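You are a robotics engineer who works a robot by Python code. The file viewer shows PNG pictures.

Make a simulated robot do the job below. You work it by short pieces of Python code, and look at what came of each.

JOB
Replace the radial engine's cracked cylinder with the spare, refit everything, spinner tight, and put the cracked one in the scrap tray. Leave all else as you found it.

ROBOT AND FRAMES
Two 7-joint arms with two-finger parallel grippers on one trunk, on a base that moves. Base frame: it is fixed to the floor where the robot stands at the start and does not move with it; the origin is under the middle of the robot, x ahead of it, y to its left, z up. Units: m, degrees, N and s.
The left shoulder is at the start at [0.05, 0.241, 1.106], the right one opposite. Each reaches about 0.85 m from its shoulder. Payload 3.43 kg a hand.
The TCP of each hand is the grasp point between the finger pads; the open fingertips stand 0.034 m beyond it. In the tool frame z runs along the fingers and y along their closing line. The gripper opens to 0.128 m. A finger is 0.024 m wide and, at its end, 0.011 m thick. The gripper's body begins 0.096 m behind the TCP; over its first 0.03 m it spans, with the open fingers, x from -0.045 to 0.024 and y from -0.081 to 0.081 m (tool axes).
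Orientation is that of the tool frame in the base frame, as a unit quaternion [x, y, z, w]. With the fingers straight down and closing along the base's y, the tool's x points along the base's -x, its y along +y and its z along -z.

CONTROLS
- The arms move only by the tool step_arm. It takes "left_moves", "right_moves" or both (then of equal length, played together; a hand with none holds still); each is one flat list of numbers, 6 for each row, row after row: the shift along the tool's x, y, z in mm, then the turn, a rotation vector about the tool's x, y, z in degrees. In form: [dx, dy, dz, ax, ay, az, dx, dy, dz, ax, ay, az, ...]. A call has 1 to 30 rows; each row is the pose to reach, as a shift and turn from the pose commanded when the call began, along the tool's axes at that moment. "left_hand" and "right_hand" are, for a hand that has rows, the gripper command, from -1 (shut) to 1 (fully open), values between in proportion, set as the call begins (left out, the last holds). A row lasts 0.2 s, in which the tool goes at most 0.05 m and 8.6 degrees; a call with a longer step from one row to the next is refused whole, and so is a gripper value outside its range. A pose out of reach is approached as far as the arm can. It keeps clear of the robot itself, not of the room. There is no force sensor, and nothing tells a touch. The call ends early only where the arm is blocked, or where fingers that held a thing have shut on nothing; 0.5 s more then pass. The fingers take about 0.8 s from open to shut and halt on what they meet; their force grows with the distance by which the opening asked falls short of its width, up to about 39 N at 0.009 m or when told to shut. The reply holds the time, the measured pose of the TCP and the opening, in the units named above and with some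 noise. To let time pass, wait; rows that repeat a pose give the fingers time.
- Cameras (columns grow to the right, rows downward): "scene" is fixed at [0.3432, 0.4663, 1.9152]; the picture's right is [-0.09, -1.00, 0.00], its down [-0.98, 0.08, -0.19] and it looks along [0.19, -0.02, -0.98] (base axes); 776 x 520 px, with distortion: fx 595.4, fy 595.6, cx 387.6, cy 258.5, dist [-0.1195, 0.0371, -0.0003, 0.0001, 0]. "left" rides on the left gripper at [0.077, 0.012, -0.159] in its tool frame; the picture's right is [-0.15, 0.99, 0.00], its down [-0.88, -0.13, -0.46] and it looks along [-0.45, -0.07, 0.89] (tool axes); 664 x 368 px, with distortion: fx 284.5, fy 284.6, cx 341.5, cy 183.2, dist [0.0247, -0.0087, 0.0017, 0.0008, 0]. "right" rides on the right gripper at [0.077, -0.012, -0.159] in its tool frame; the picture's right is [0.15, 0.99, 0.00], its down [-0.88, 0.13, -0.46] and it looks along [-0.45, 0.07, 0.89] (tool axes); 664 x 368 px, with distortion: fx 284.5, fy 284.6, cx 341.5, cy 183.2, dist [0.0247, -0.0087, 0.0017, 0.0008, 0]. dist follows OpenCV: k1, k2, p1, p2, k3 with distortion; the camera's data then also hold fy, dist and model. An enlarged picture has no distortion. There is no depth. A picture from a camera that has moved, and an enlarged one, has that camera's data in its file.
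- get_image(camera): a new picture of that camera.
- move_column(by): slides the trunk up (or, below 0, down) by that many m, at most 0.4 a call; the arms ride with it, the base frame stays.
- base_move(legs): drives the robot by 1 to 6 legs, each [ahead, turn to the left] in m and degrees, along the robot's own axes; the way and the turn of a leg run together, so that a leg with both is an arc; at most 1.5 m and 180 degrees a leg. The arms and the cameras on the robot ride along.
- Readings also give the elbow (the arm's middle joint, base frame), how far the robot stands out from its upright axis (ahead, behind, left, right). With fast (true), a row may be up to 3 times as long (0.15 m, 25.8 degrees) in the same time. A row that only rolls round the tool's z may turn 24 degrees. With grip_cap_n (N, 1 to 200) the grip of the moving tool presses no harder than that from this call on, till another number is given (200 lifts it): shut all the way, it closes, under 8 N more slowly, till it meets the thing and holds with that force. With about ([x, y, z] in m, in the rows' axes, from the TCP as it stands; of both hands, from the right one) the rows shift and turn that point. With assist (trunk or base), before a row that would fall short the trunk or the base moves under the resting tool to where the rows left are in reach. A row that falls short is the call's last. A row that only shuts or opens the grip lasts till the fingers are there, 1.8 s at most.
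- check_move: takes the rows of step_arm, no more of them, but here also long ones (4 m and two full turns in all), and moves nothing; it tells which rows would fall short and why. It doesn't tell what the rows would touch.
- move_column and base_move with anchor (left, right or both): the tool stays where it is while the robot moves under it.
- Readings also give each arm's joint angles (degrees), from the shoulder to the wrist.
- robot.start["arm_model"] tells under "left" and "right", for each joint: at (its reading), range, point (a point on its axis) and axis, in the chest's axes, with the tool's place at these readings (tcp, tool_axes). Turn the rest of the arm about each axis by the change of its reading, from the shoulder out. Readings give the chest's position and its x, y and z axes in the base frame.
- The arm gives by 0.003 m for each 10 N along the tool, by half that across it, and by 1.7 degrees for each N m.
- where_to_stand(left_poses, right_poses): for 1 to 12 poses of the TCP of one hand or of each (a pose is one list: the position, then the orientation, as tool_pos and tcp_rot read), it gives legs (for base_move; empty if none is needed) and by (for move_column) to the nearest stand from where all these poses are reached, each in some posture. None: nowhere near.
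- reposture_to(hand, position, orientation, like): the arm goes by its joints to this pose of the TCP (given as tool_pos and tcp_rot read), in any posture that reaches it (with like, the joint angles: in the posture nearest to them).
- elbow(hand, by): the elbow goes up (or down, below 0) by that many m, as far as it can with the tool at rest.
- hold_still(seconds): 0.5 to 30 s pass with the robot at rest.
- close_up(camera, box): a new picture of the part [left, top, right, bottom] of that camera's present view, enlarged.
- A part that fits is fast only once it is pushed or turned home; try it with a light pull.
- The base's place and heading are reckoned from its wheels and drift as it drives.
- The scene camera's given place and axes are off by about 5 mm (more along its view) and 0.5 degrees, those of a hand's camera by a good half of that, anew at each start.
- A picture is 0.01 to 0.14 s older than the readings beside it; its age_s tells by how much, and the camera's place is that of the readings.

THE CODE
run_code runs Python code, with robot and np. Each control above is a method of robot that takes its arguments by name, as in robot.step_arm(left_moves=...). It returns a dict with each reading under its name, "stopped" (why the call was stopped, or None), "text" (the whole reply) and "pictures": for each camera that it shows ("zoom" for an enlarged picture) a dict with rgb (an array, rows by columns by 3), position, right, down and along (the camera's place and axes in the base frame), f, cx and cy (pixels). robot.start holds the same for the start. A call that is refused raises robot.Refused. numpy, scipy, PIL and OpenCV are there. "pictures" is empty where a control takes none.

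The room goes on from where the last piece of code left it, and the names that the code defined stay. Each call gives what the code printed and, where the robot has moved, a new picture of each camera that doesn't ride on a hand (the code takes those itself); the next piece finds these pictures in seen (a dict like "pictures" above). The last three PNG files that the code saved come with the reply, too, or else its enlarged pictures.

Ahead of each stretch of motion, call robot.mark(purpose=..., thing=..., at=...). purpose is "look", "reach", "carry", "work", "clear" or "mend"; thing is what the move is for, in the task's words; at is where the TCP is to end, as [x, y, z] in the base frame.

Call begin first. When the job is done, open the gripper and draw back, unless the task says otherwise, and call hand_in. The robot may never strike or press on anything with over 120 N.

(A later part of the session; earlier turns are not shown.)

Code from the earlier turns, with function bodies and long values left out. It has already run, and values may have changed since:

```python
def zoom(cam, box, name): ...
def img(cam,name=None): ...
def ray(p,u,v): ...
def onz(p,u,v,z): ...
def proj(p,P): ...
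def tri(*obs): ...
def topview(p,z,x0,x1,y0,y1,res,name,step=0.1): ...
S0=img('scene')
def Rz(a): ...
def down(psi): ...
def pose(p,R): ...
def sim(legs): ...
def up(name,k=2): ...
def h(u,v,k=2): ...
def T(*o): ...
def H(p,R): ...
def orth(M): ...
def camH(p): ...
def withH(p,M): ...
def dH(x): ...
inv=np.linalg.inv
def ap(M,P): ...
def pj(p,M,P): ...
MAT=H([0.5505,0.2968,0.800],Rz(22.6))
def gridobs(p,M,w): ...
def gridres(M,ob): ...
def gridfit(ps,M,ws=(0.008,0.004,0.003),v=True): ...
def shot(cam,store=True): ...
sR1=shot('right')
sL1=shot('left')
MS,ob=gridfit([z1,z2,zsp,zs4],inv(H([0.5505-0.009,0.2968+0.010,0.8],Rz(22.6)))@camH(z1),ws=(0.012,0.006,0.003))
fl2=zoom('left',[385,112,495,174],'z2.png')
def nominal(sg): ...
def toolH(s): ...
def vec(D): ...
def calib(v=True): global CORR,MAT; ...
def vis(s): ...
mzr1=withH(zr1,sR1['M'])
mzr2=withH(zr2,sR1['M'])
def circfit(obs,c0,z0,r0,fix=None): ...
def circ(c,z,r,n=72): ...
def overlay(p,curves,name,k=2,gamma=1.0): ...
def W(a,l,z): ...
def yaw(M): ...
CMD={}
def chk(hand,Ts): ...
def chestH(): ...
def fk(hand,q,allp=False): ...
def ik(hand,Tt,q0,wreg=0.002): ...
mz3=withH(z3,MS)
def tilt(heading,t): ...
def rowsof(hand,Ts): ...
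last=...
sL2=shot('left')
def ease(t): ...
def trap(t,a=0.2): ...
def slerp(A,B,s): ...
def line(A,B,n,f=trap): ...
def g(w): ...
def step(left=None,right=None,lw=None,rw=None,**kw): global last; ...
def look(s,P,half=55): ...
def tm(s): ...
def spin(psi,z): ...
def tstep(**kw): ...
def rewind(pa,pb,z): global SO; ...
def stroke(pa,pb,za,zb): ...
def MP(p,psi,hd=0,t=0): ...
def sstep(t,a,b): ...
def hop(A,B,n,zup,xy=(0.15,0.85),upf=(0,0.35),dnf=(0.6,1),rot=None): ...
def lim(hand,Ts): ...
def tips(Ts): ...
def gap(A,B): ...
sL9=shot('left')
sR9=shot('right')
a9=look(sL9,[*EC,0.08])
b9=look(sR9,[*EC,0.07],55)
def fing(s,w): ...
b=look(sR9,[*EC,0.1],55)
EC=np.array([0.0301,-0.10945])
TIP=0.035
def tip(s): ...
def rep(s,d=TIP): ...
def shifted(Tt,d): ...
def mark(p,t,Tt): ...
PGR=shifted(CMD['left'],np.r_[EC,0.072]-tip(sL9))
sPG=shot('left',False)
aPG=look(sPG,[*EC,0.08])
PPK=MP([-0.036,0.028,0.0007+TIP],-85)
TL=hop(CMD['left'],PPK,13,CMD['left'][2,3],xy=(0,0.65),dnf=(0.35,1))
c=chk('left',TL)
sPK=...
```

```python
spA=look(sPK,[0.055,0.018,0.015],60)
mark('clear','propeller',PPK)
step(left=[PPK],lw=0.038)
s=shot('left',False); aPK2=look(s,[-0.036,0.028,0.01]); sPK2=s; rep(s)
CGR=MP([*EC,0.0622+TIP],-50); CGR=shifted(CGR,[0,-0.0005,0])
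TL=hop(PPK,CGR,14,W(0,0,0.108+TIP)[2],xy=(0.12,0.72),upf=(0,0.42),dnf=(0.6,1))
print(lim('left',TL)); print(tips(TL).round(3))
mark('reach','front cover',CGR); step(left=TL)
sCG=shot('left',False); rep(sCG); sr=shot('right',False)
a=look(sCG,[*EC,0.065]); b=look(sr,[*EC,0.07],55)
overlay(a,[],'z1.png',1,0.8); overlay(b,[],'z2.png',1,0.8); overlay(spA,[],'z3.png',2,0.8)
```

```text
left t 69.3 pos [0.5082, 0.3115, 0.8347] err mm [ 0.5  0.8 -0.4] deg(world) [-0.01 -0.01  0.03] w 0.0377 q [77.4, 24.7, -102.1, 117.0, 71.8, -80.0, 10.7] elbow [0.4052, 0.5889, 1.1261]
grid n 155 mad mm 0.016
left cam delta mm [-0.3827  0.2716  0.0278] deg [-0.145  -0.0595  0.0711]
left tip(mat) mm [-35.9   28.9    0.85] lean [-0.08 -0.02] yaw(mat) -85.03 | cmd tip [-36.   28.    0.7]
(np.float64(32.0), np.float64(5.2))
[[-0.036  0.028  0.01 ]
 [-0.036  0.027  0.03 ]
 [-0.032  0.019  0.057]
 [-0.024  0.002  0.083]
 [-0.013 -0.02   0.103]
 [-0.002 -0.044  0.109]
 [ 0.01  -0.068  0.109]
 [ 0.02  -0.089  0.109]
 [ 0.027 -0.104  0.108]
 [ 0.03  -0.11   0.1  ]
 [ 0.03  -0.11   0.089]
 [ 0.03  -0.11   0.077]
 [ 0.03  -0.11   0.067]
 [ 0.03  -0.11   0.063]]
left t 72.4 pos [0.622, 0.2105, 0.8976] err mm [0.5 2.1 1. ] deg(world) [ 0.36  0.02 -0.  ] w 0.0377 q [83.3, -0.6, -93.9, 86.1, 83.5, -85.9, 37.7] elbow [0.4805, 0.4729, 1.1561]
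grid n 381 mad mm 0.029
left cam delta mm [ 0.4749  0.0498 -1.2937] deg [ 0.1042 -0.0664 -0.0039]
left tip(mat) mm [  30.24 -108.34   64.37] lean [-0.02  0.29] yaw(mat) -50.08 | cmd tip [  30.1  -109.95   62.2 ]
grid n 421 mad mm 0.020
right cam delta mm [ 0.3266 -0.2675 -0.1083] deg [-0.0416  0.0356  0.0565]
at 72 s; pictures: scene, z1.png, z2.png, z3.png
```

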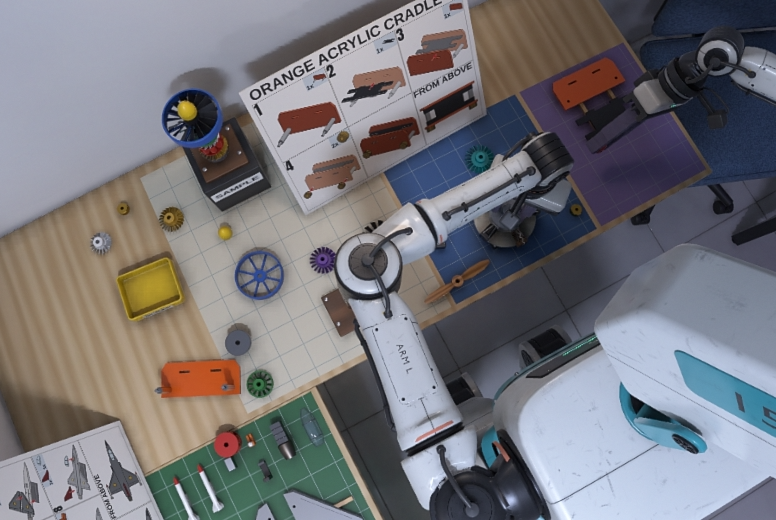

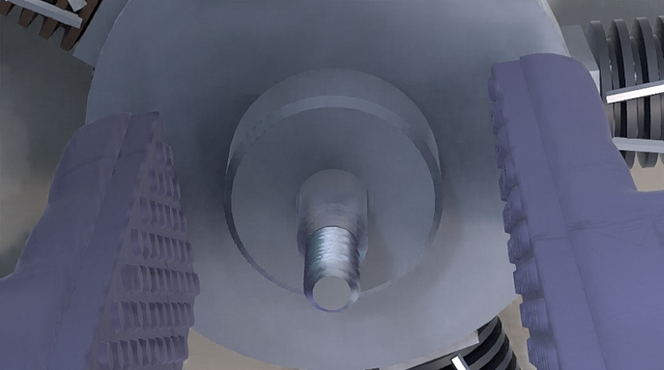

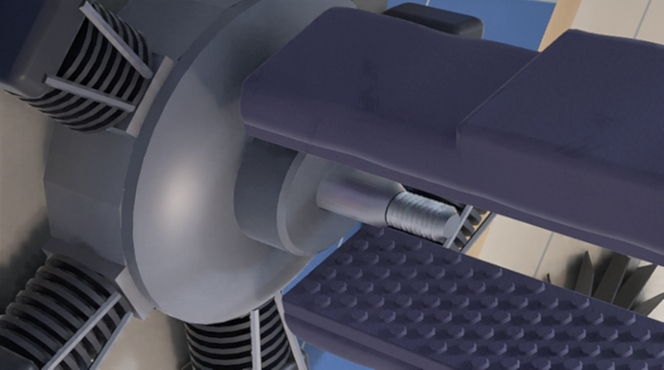

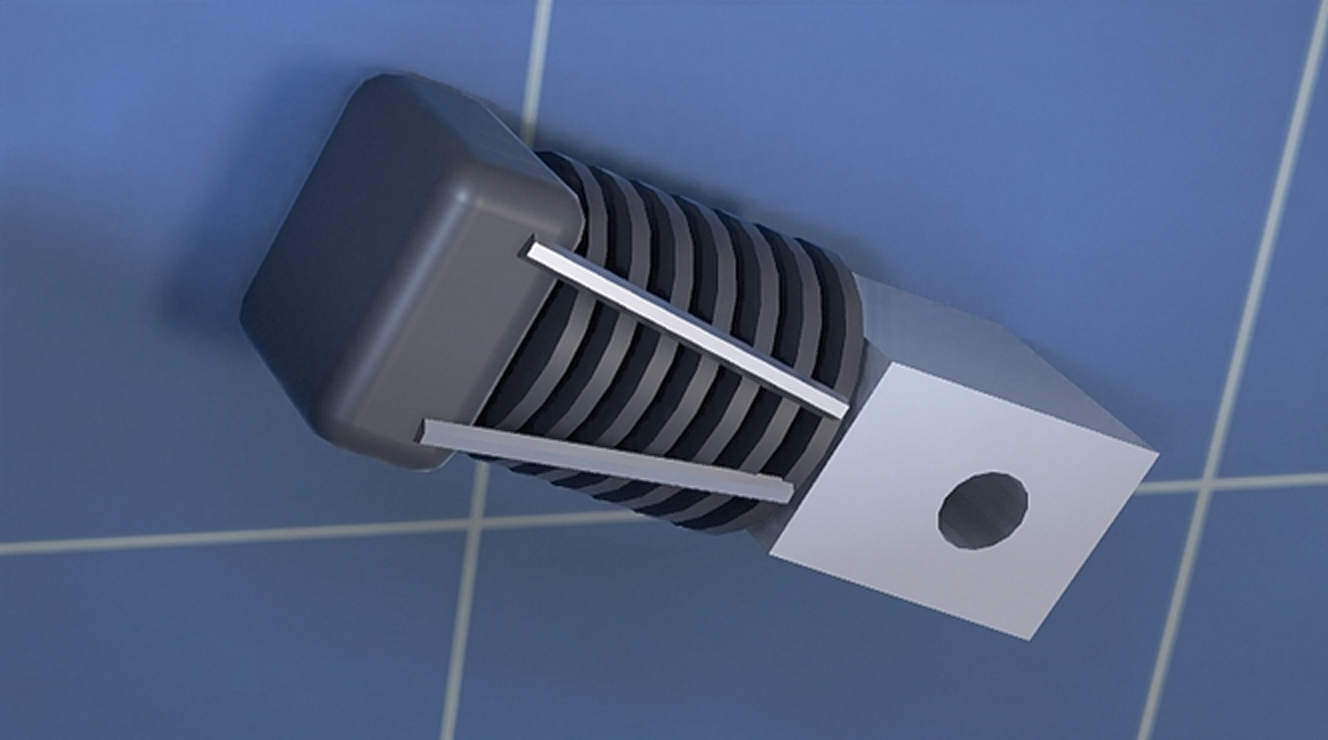

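```python
CGR=shifted(CGR,[-0.0001,-0.0008,-0.0015])
step(left=[CGR]); step(left=[CGR],lw=0)
sCG=shot('left',False); rep(sCG)
aCG=look(sCG,[*EC,0.065]); overlay(aCG,[],'z1.png',1,0.8)
if 0.021<last['left_width']<0.028:
    CUP=shifted(CGR,[0,0,0.056]); mark('work','front cover',CUP)
    step(left=line(CGR,CUP,8,ease))
    sCU=shot('left',False); rep(sCU); sr=shot('right',False)
    aCU=look(sCU,[*EC,0.12]); bCU=look(sr,[*EC,0.075],80)
    overlay(aCU,[],'z2.png',1,0.8); overlay(bCU,[],'z3.png',2,0.7)
```

```text
left t 72.9 pos [0.6221, 0.2091, 0.8958] err mm [0.4 1.4 0.7] deg(world) [ 0.22 -0.06 -0.  ] w 0.0377 q [83.0, -0.7, -94.1, 86.0, 83.3, -85.8, 37.8] elbow [0.4805, 0.4692, 1.1575]
left t 73.7 pos [0.6212, 0.2084, 0.895] err mm [-0.5  0.7 -0.1] deg(world) [ 0.22 -0.06 -0.  ] w 0.0242 q [83.0, -0.6, -94.1, 86.2, 83.2, -85.8, 38.0] elbow [0.4791, 0.4729, 1.1572]
grid n 381 mad mm 0.025
left cam delta mm [-0.7708 -0.4379  0.2996] deg [ 0.1286 -0.0274  0.0263]
left tip(mat) mm [  29.02 -108.76   61.33] lean [0.01 0.3 ] yaw(mat) -50.04 | cmd tip [  30.   -110.75   60.7 ]
left t 75.6 pos [0.6212, 0.2073, 0.9503] err mm [-0.5 -0.4 -0.8] deg(world) [ 0.02  0.1  -0.  ] w 0.0242 q [88.5, -0.5, -90.0, 87.3, 88.6, -90.0, 38.5] elbow [0.4807, 0.4744, 1.1854]
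grid n 456 mad mm 0.030
left cam delta mm [-1.0184  0.0172  1.0634] deg [ 0.0237 -0.0307  0.0746]
left tip(mat) mm [  28.67 -110.14  116.4 ] lean [-0.08  0.11] yaw(mat) -50.02 | cmd tip [  30.   -110.75  116.7 ]
grid n 422 mad mm 0.019
right cam delta mm [ 0.3199 -0.1872 -0.0707] deg [-0.0352  0.0366  0.0618]
at 76 s; pictures: scene, z1.png, z2.png, z3.png
```

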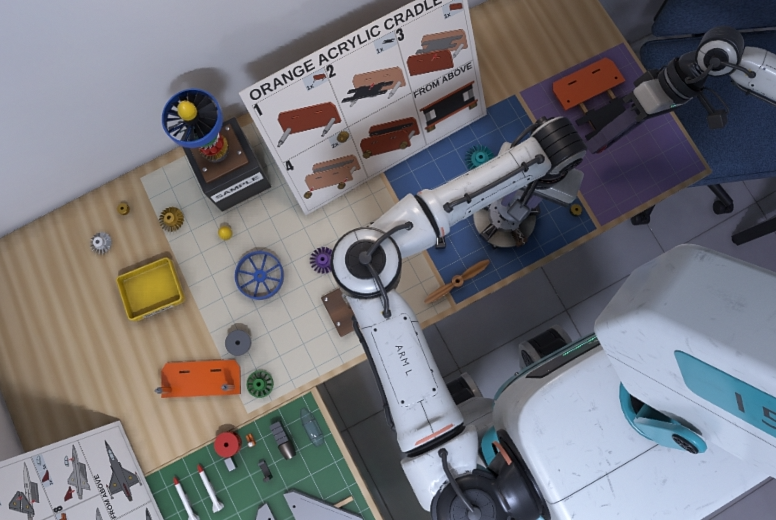

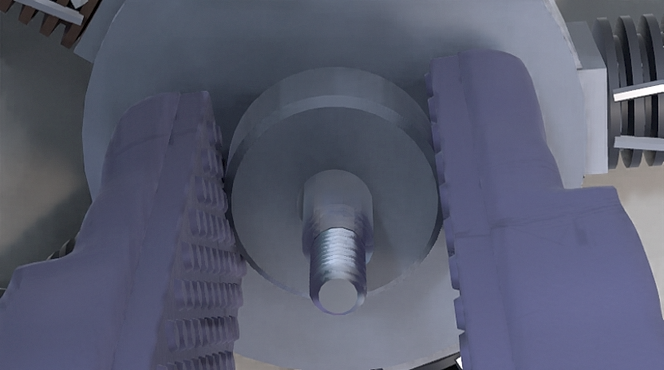

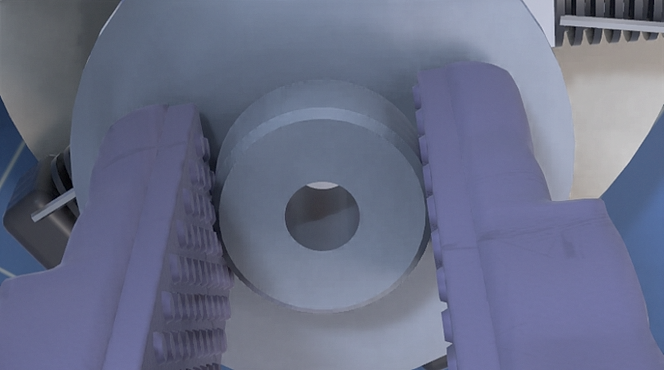

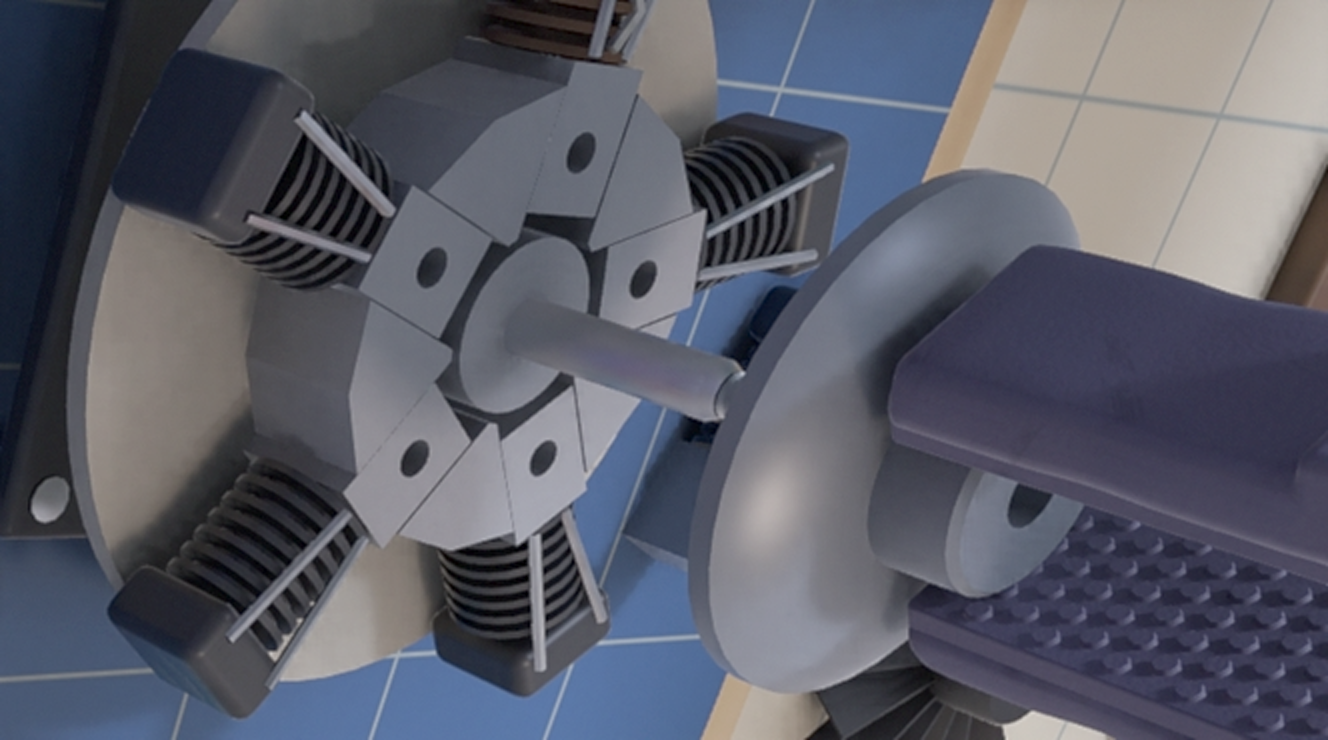

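```python
CPK=MP([0.122,-0.033,0.0088+TIP],-25)
TL=hop(CMD['left'],CPK,12,CMD['left'][2,3],xy=(0,0.6),dnf=(0.33,1))
print(lim('left',TL)); print(tips(TL).round(3))
c=chk('left',TL); print(c)
if c.startswith('every'):
    mark('carry','front cover',CPK); step(left=TL)
    sCK=shot('left',False); rep(sCK); srE=shot('right',False)
    overlay(sCK['full'],[],'z1.png',1)
    aE=look(sCK,[0.0,-0.11,0.05],80); bE=look(srE,[0.0,-0.11,0.05],80)
    overlay(aE,[],'z2.png',2,0.8); overlay(bE,[],'z3.png',2,0.7)
```

```text
(np.float64(24.9), np.float64(4.3))
[[ 0.035 -0.107  0.118]
 [ 0.047 -0.096  0.118]
 [ 0.065 -0.081  0.118]
 [ 0.084 -0.065  0.118]
 [ 0.101 -0.05   0.113]
 [ 0.115 -0.039  0.1  ]
 [ 0.122 -0.033  0.083]
 [ 0.122 -0.033  0.063]
 [ 0.122 -0.033  0.044]
 [ 0.122 -0.033  0.027]
 [ 0.122 -0.033  0.014]
 [ 0.122 -0.033  0.01 ]]
every row is in reach
left t 78.2 pos [0.6783, 0.314, 0.8442] err mm [ 1.3 -0.7  1. ] deg(world) [-0.01 -0.35 -0.09] w 0.0242 q [78.9, 8.0, -95.5, 74.8, 80.9, -80.2, 43.7] elbow [0.4591, 0.5167, 1.1357]
grid n 275 mad mm 0.012
left cam delta mm [ 0.0412  0.2979 -0.3122] deg [ 0.0905 -0.0827 -0.0709]
left tip(mat) mm [122.03 -33.46  12.45] lean [ 0.14 -0.05] yaw(mat) -25.08 | cmd tip [122.  -33.    8.8]
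grid n 347 mad mm 0.019
right cam delta mm [ 0.2057 -0.1548  0.0871] deg [-0.0271  0.0333  0.0651]
at 78 s; pictures: scene, z1.png, z2.png, z3.png
```

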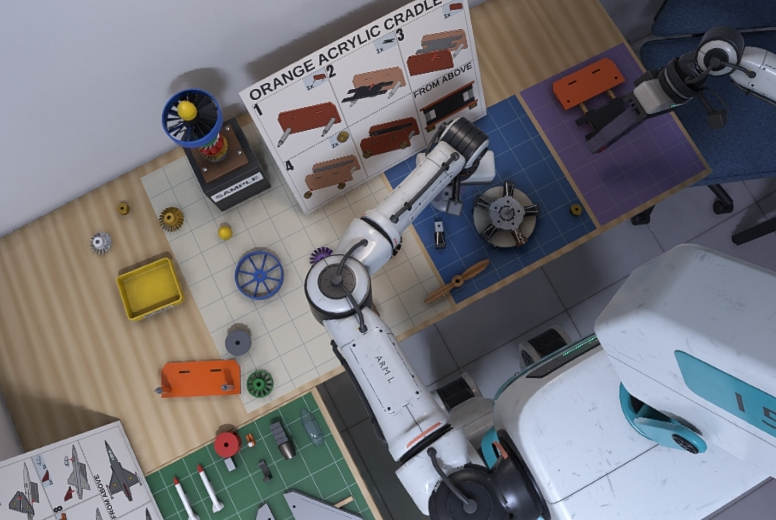

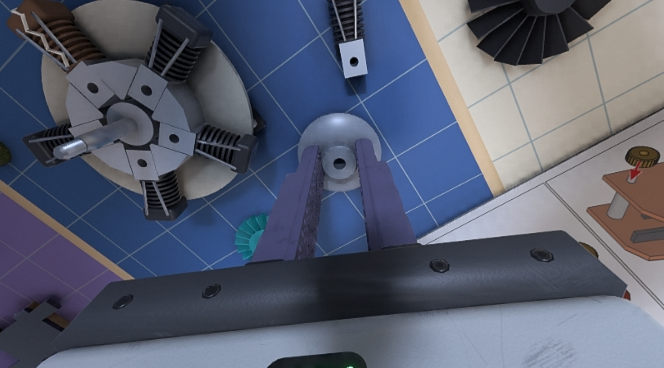

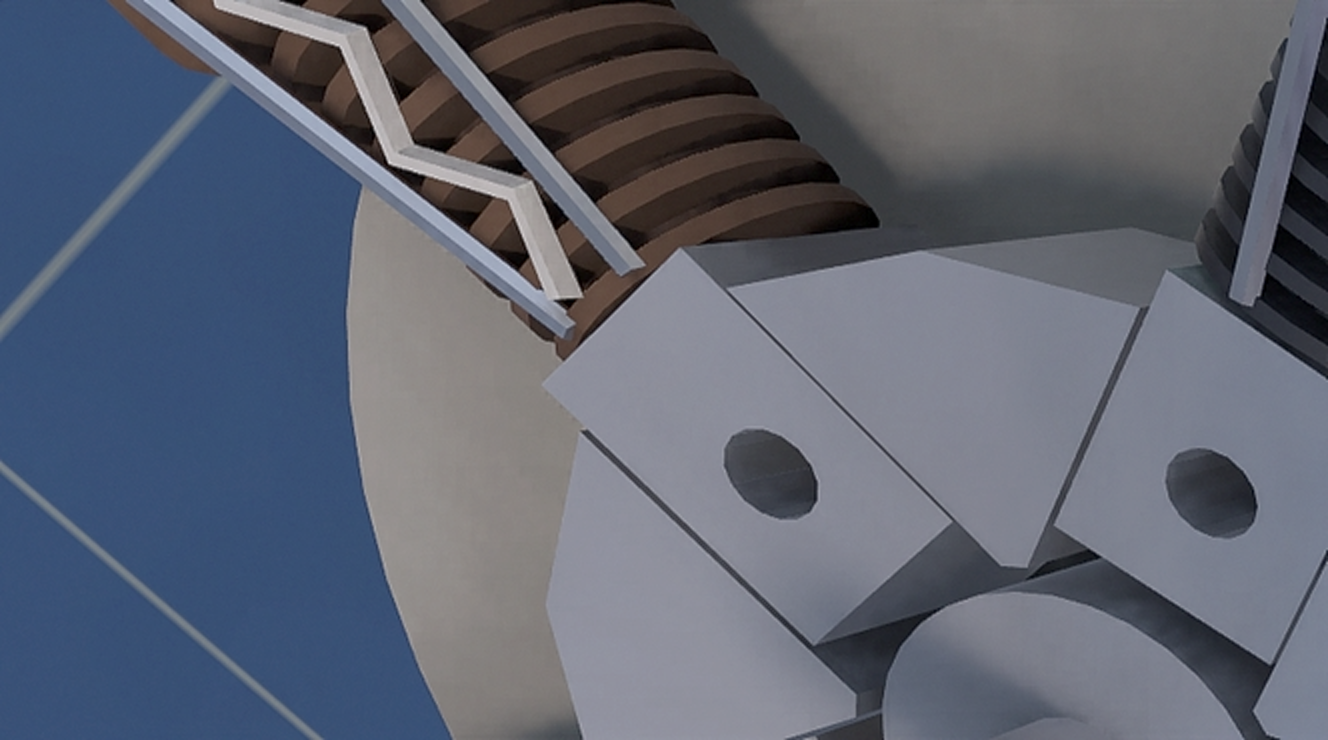

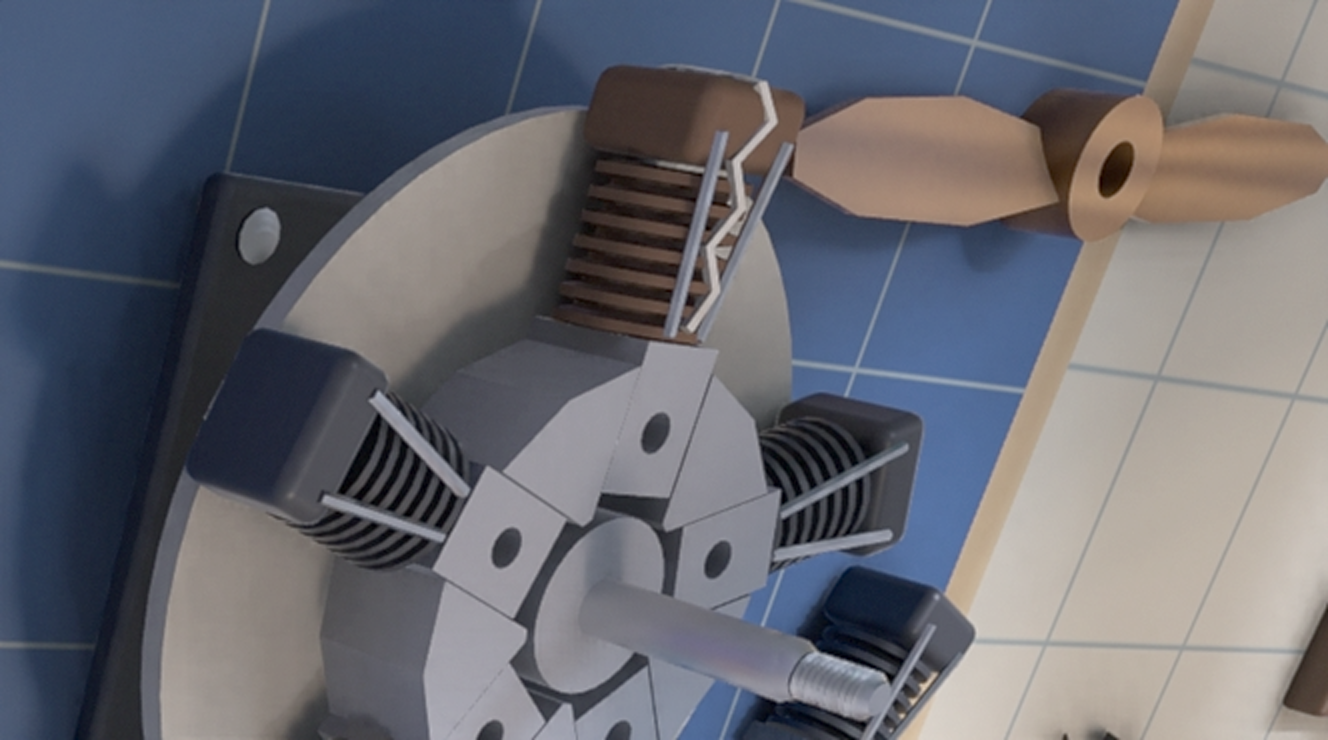

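```python
print(toolH(sCK)[:3,3])
sCK=shot('left',False); rep(sCK); print(toolH(sCK)[:3,3]); srE=shot('right',False)
b=look(srE,[0.122,-0.033,0.01],55); c0=ap(tm(sCK)@inv(tm(sCG)),[*EC,0.052]); print(c0)
overlay(b,[circ(c0,0,0.0315),circ(c0,0.018,0.012)],'z1.png',2,0.7)
print('hole',tri((aE,*h(771,474)),(bE,*h(655,432))))
for a_,b_ in [((543,385),(649,342)),((681,247),(718,349)),((951,523),(668,498)),((818,643),(602,492))]: print(tri((aE,*h(*a_)),(bE,*h(*b_))))
spB=look(sCK,[0.065,0.014,0.02],60); overlay(spB,[],'z2.png',2,0.8)
```

```text
[0.6773 0.3144 0.8465]
grid n 275 mad mm 0.012
left cam delta mm [ 0.0405  0.2974 -0.3124] deg [ 0.0903 -0.0826 -0.0708]
left tip(mat) mm [122.03 -33.46  12.45] lean [ 0.14 -0.05] yaw(mat) -25.08 | cmd tip [122.  -33.    8.8]
[0.6773 0.3144 0.8465]
grid n 348 mad mm 0.019
right cam delta mm [ 0.2029 -0.1581  0.0874] deg [-0.0274  0.0339  0.065 ]
[ 0.1233 -0.0337  0.0031]
hole (array([ 0.0071, -0.1095,  0.0496]), [0.05, 0.05])
(array([-0.0037, -0.1165,  0.0496]), [0.01, 0.01])
(array([-0.0039, -0.1025,  0.0496]), [0.07, 0.07])
(array([ 0.0153, -0.1026,  0.0497]), [0.01, 0.01])
(array([ 0.0152, -0.1162,  0.0496]), [0.04, 0.04])
at 78 s; pictures: z1.png, z2.png
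```

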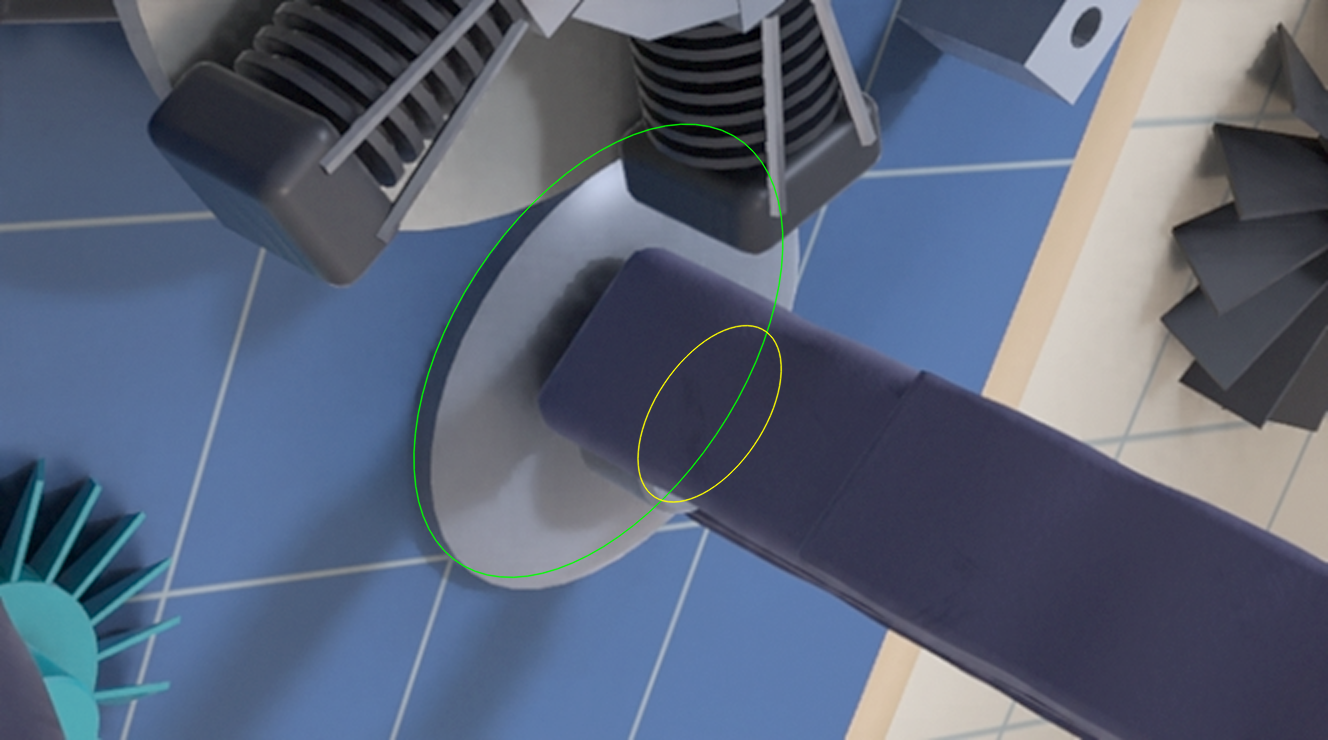

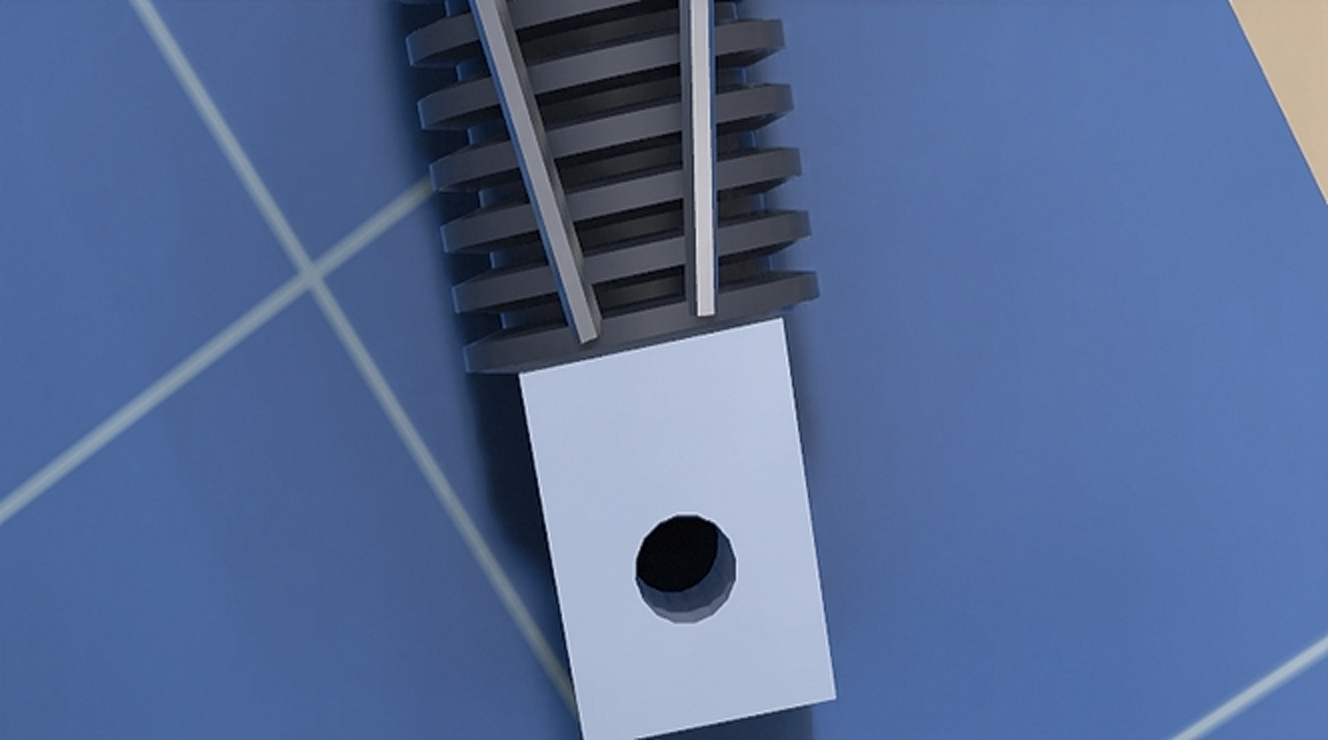

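```python
hs=tri((spA,*h(983,510)),(spB,*h(686,569))); print('hole',hs)
cs=[tri((spA,*h(*a_)),(spB,*h(*b_))) for a_,b_ in [((892,362),(782,318)),((769,553),(520,374)),((1159,452),(836,698))]]
for c in cs: print(c)
c4=onz(spA,*h(1030,640),0.02); print(c4)
d=(cs[2][0]-cs[0][0])+(c4-cs[1][0]); ys=np.degrees(np.arctan2(d[1],d[0])); print('yaw',ys)
SP=H(hs[0],Rz(ys)); CK=H([0.0071,-0.10945,0.0496],Rz(0))
def box(x0,x1,w,z0,z1):
    t=[[x0,-w,z1],[x1,-w,z1],[x1,w,z1],[x0,w,z1],[x0,-w,z1],[x0,-w,z0],[x1,-w,z0],[x1,-w,z1],[x1,-w,z0],[x1,w,z0],[x1,w,z1],[x1,w,z0],[x0,w,z0],[x0,w,z1],[x0,w,z0],[x0,-w,z0]]
    return np.array(t)
def cylm(Tt):
    t=np.linspace(0,2*np.pi,40)
    return [ap(Tt,box(-0.011,0.008,0.0069,-0.02,0)),ap(Tt,circ([0,0],0,0.0026)),ap(Tt,box(-0.0435,-0.0335,0.011,-0.02,0)),ap(Tt,np.c_[np.full(40,-0.0118),0.01*np.cos(t),-0.01+0.01*np.sin(t)])]
overlay(spA,cylm(SP),'z1.png',2,0.7); overlay(bE,cylm(CK),'z2.png',2,0.7); overlay(mzr1,cylm(CK),'z3.png',2,0.7)
```

```text
hole (array([0.0735, 0.0097, 0.0196]), [0.01, 0.01])
(array([0.066 , 0.0204, 0.0197]), [0.03, 0.03])
(array([0.0607, 0.0075, 0.0197]), [0.02, 0.02])
(array([0.0836, 0.0131, 0.0196]), [0.01, 0.01])
[0.078  0.0003 0.02  ]
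yaw -22.476140770680853
at 78 s; pictures: z1.png, z2.png, z3.png
```

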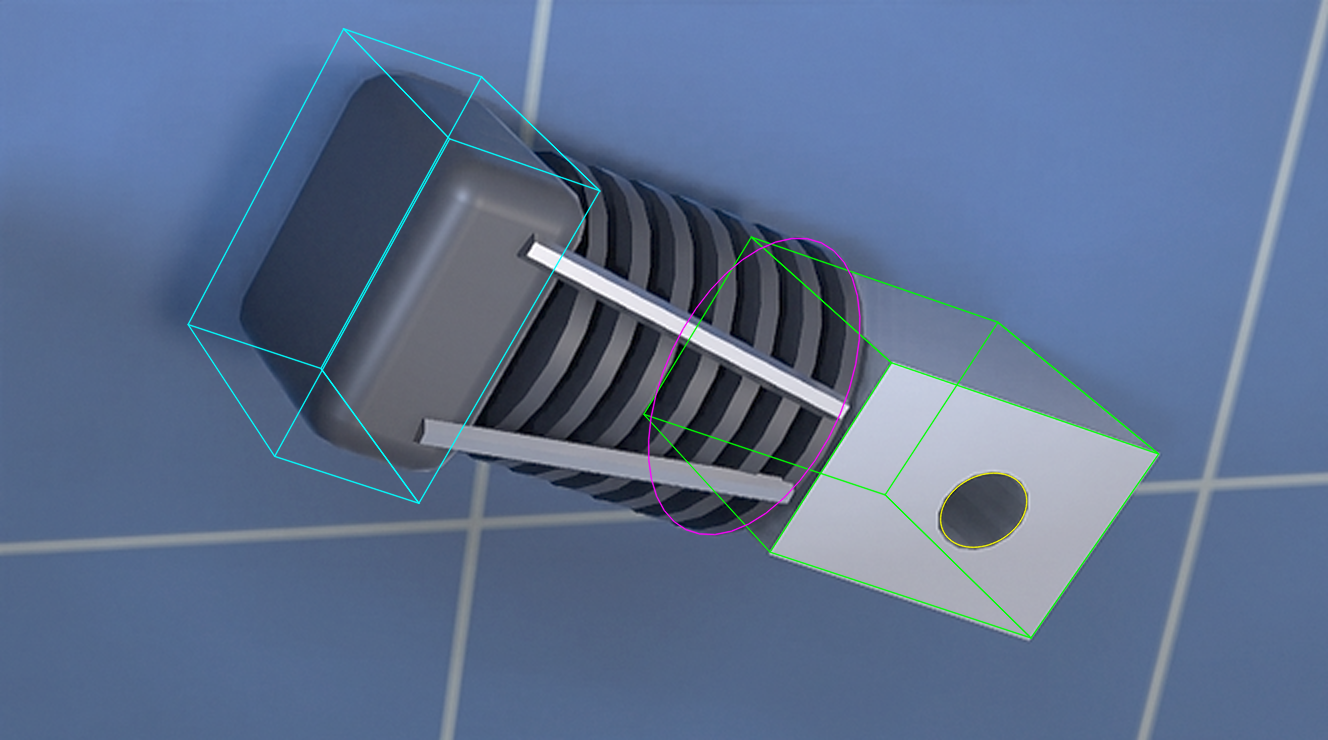

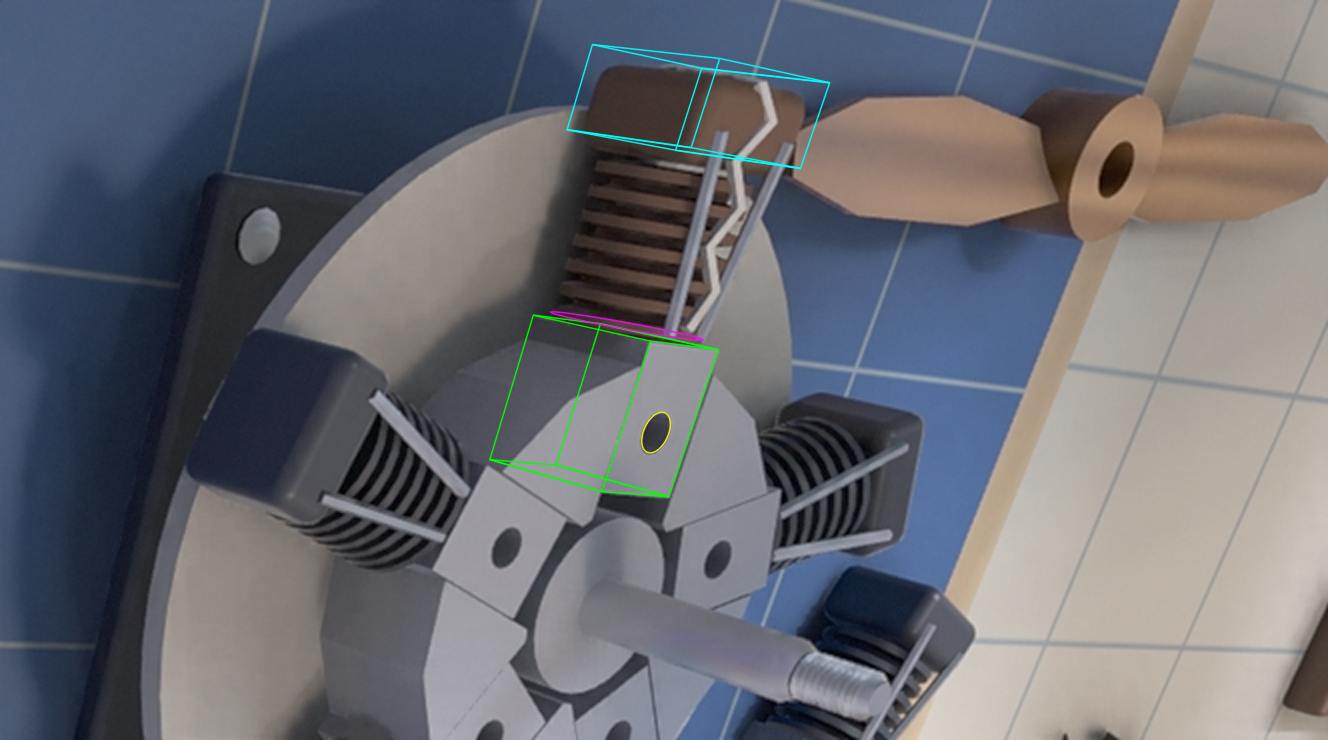

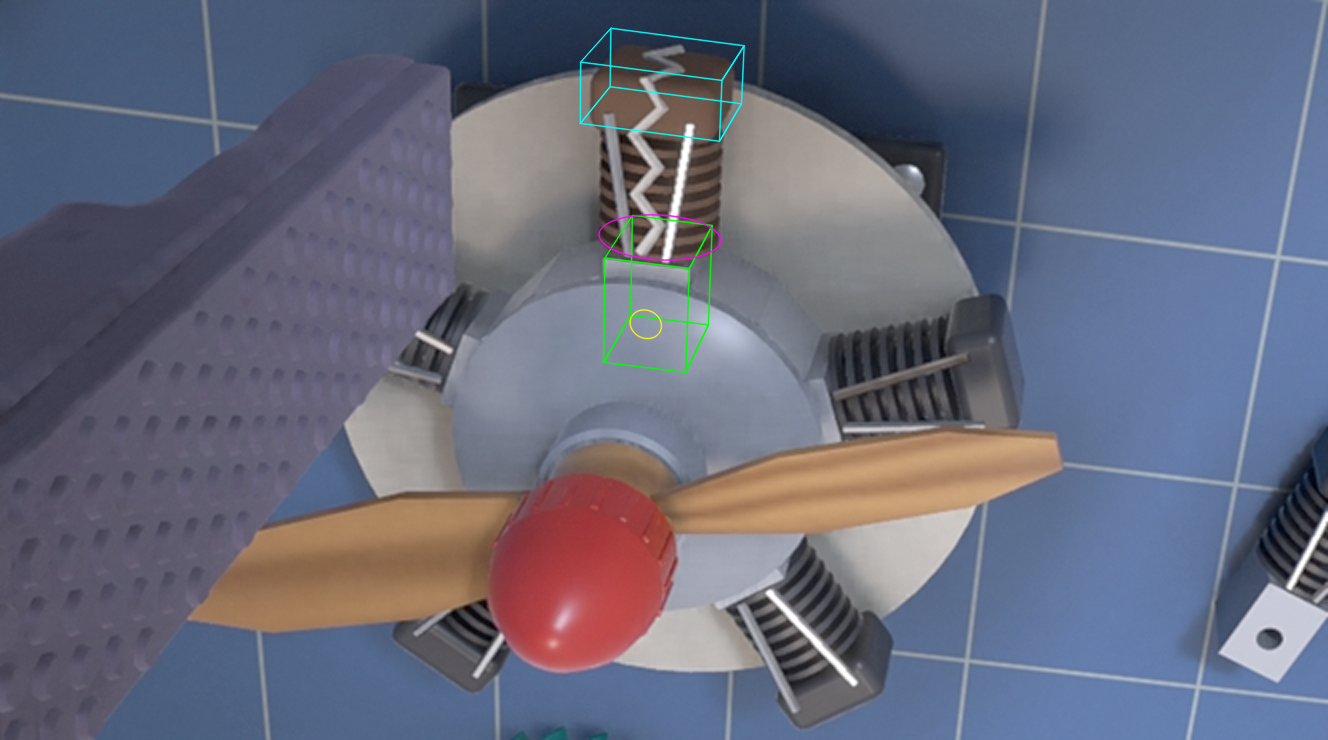

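```python
GX=-0.0245
KGR=MP([0.0071+GX,-0.10945-0.0005,0.0322+TIP],0)
CPK2=shifted(CPK,[0,0,0.0027])
TL=hop(CPK2,KGR,15,W(0,0,0.108+TIP)[2],xy=(0.1,0.68),upf=(0,0.36),dnf=(0.55,1))
print(lim('left',TL)); print(tips(TL).round(3))
c=chk('left',TL); print(c)
if c.startswith('every'):
    mark('clear','front cover',CPK2); step(left=[CPK2],lw=0.036)
    if last['left_width']<0.033: step(left=[CPK2])
    sCK2=shot('left',False); rep(sCK2); aCK2=look(sCK2,[0.123,-0.0335,0.015])
    mark('reach','cracked cylinder',KGR); step(left=TL)
    sKG=shot('left',False); rep(sKG); sr=shot('right',False)
    a=look(sKG,[-0.008,-0.1095,0.045],70); b=look(sr,[0,-0.11,0.05],70)
    overlay(a,cylm(CK),'z1.png',1,0.8); overlay(b,[],'z2.png',1,0.7); overlay(aCK2,[],'z3.png',1,0.8)
```

```text
(np.float64(30.9), np.float64(3.6))
[[ 0.122 -0.033  0.021]
 [ 0.121 -0.034  0.042]
 [ 0.111 -0.039  0.069]
 [ 0.094 -0.048  0.093]
 [ 0.072 -0.06   0.108]
 [ 0.049 -0.073  0.109]
 [ 0.025 -0.086  0.109]
 [ 0.005 -0.098  0.109]
 [-0.01  -0.106  0.106]
 [-0.017 -0.11   0.096]
 [-0.017 -0.11   0.082]
 [-0.017 -0.11   0.065]
 [-0.017 -0.11   0.049]
 [-0.017 -0.11   0.038]
 [-0.017 -0.11   0.033]]
every row is in reach
left t 79.0 pos [0.6769, 0.3143, 0.846] err mm [-0.1 -0.4  0.1] deg(world) [ 0.12  0.33 -0.09] w 0.0355 q [78.9, 7.8, -95.4, 74.5, 81.3, -80.7, 43.5] elbow [0.4597, 0.5136, 1.1346]
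grid n 280 mad mm 0.012
left cam delta mm [-0.1447  0.8877  0.6044] deg [ 0.021   0.0359 -0.0535]
left tip(mat) mm [120.89 -33.15  11.93] lean [-0.19  0.2 ] yaw(mat) -25.11 | cmd tip [122.  -33.   11.5]
left t 82.5 pos [0.5788, 0.1917, 0.8679] err mm [1.3 1.4 1.3] deg(world) [-0.1  -0.14 -0.08] w 0.0355 q [79.3, -0.4, -96.8, 94.0, 78.8, -84.1, 96.3] elbow [0.4756, 0.4745, 1.141]
grid n 251 mad mm 0.021
left cam delta mm [-0.1771 -0.902   0.4105] deg [ 0.1868 -0.0471  0.0201]
left tip(mat) mm [ -17.68 -109.21   32.67] lean [-0.07 -0.05] yaw(mat) -0.01 | cmd tip [ -17.4  -109.95   32.2 ]
grid n 357 mad mm 0.017
right cam delta mm [ 0.3351 -0.2516 -0.0747] deg [-0.0381  0.039   0.0576]
at 82 s; pictures: scene, z1.png, z2.png, z3.png
```

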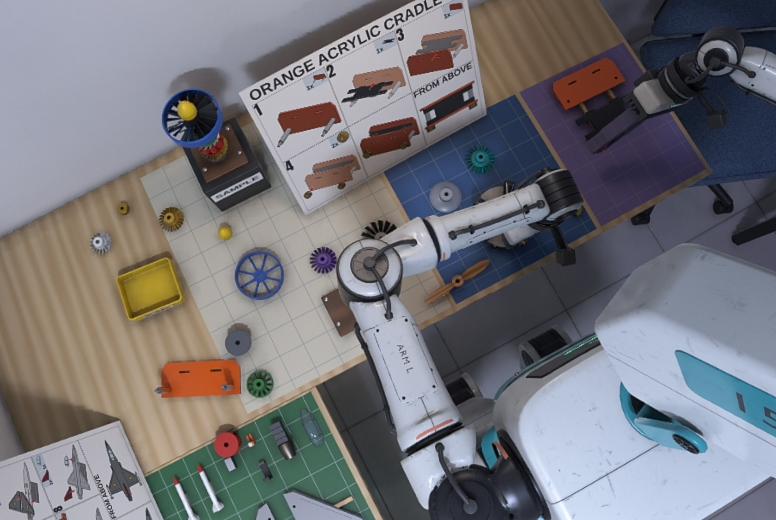

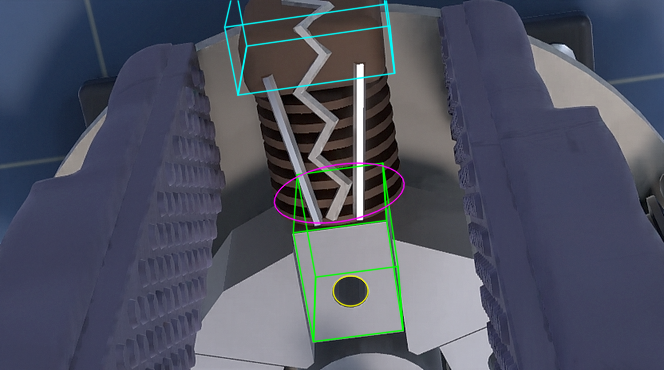

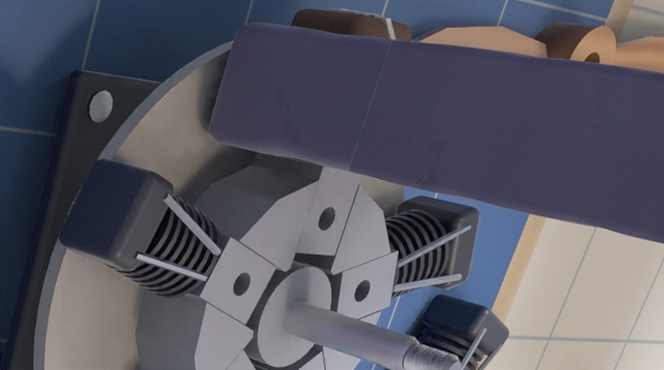

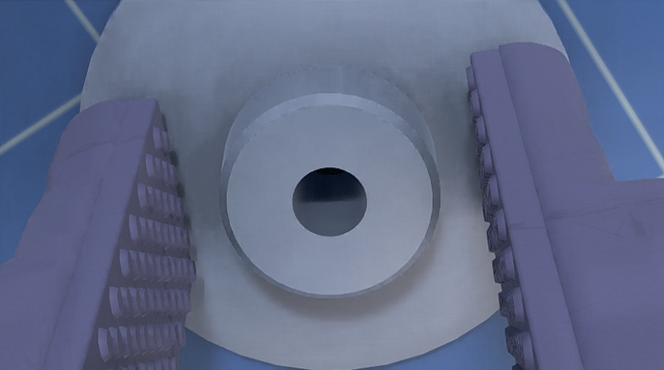

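```python
step(left=[KGR],lw=0)
sKG2=shot('left',False); rep(sKG2); KREL=inv(tm(sKG2))@CK
if 0.016<last['left_width']<0.023:
    KUP=shifted(KGR,[0,0,0.032]); mark('work','cracked cylinder',KUP)
    step(left=line(KGR,KUP,6,ease))
    sKU=shot('left',False); rep(sKU); srK=shot('right',False)
    a=look(sKU,[-0.008,-0.1095,0.075],70); bK=look(srK,[0,-0.11,0.06],70)
    overlay(a,cylm(tm(sKU)@KREL)[:2],'z1.png',1,0.8); overlay(bK,cylm(tm(sKU)@KREL)[:2],'z2.png',2,0.7)
```

```text
left t 83.2 pos [0.5788, 0.1916, 0.8678] err mm [1.3 1.3 1.2] deg(world) [-0.1  -0.14 -0.08] w 0.019 q [79.3, -0.4, -96.8, 94.0, 78.8, -84.1, 96.3] elbow [0.4756, 0.4745, 1.141]
grid n 255 mad mm 0.021
left cam delta mm [-0.1534 -0.9729  0.4509] deg [ 0.1816 -0.0576  0.0193]
left tip(mat) mm [ -17.69 -109.24   32.62] lean [-0.06 -0.07] yaw(mat) -0.01 | cmd tip [ -17.4  -109.95   32.2 ]
left t 84.7 pos [0.5786, 0.1901, 0.8996] err mm [ 1.  -0.2  1. ] deg(world) [-0.1  -0.14 -0.08] w 0.019 q [82.0, -0.2, -93.5, 95.6, 81.6, -87.2, 96.8] elbow [0.4798, 0.4738, 1.1528]
grid n 289 mad mm 0.021
left cam delta mm [-0.3474  0.3763  1.3788] deg [0.1187 0.0982 0.0259]
left tip(mat) mm [ -18.22 -110.28   64.74] lean [-0.04 -0.1 ] yaw(mat) -0.01 | cmd tip [ -17.4  -109.95   64.2 ]
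grid n 358 mad mm 0.017
right cam delta mm [ 0.2156 -0.2734 -0.1011] deg [-0.0373  0.0402  0.0583]
at 85 s; pictures: scene, z1.png, z2.png
```

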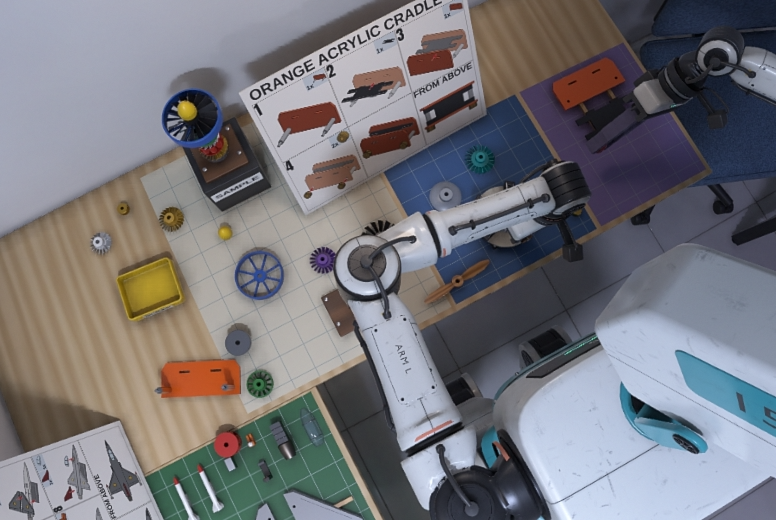

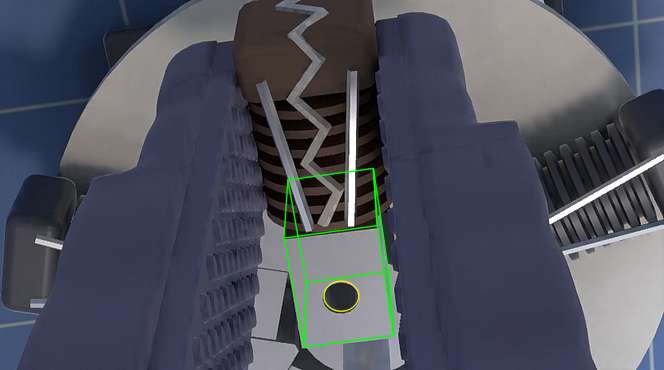

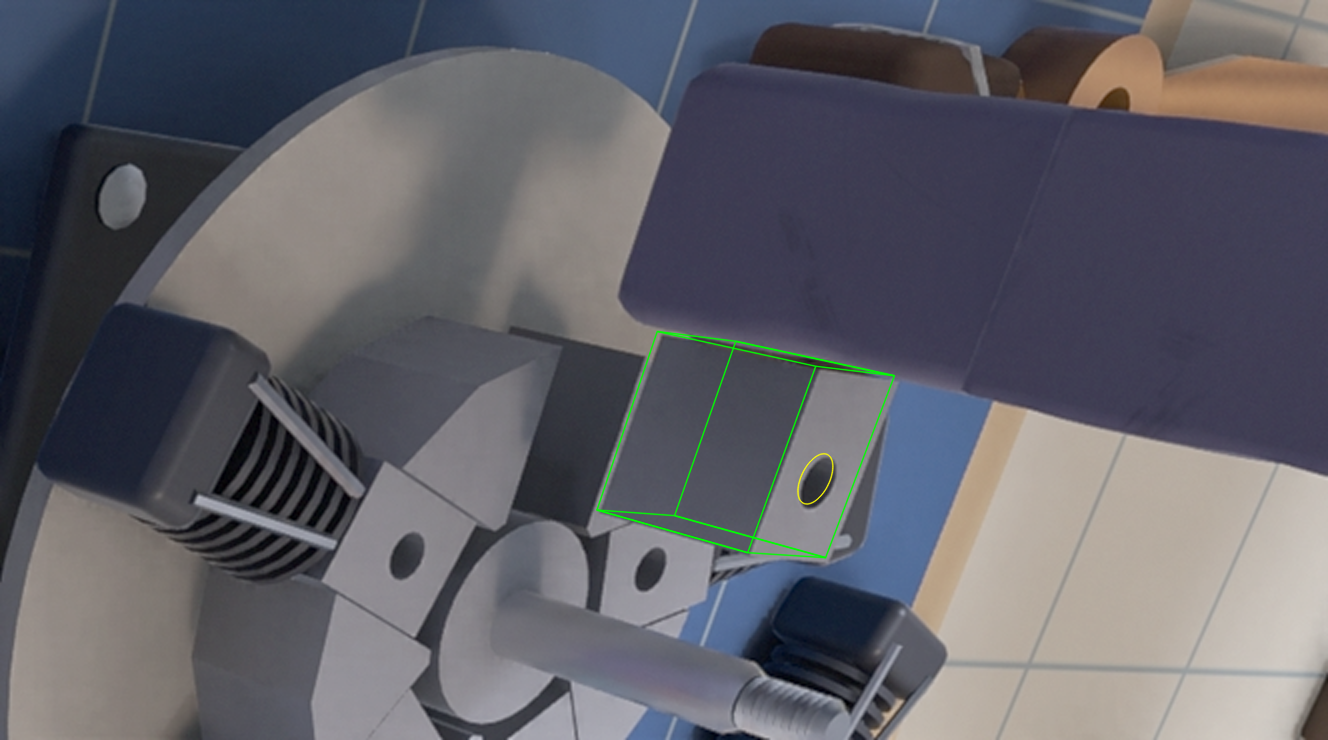

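```python
from scipy.interpolate import CubicSpline, PchipInterpolator
mfl2=withH(fl2,sL1['M'])
print('tray rim corner',tri((mfl2,*h(438,618)),(mz3,371,342)))
print('sample top',onz(withH(S0,MS),186,110,0.28),onz(withH(S0,MS),186,110,0.24))
tc=[0.218,0.552]; trb=ap(H([*tc,0],Rz(-5.5)),box(-0.043,0.043,0.054,0.0,0.03))
overlay(mz3,[trb],'z1.png',1); overlay(withH(sL2['full'],sL2['M']),[trb],'z2.png',2)
for t in (8,12,16,20):
    TT=MP([0.21,0.543,0.009],10,33,t); TT[:3,3]-=TT[:3,2]*TIP
    print(t,ik('left',TT,[80,50,-90,40,85,-75,0]),chk('left',[MP([0.05,0.1,0.265],0),MP([0.15,0.45,0.265],10,33,t),shifted(TT,[0,0,0.06]),TT]))
```

```text
tray rim corner (array([0.169 , 0.5038, 0.036 ]), [0.46, 0.46])
sample top [0.3694 0.3187 0.28  ] [0.3932 0.3228 0.24  ]
8 (array([ 75.3,  51.6, -88. ,  39.2,  88.6, -69.5,  -1.3]), 0.0, array([0.288, 0.667, 1.144])) every row is in reach
12 (array([ 74.9,  56.6, -89.2,  49.6,  85.5, -64.9,   5.4]), 0.0, array([0.262, 0.675, 1.148])) every row is in reach
16 (array([ 74.4,  60.5, -90.2,  57.7,  81.6, -60.7,  11.4]), 0.0, array([0.242, 0.68 , 1.15 ])) every row is in reach
20 (array([ 73.6,  63.6, -90.9,  64.4,  76.8, -56.8,  17.3]), 0.0, array([0.225, 0.683, 1.152])) every row is in reach
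at 85 s; pictures: scene, z1.png, z2.png
```

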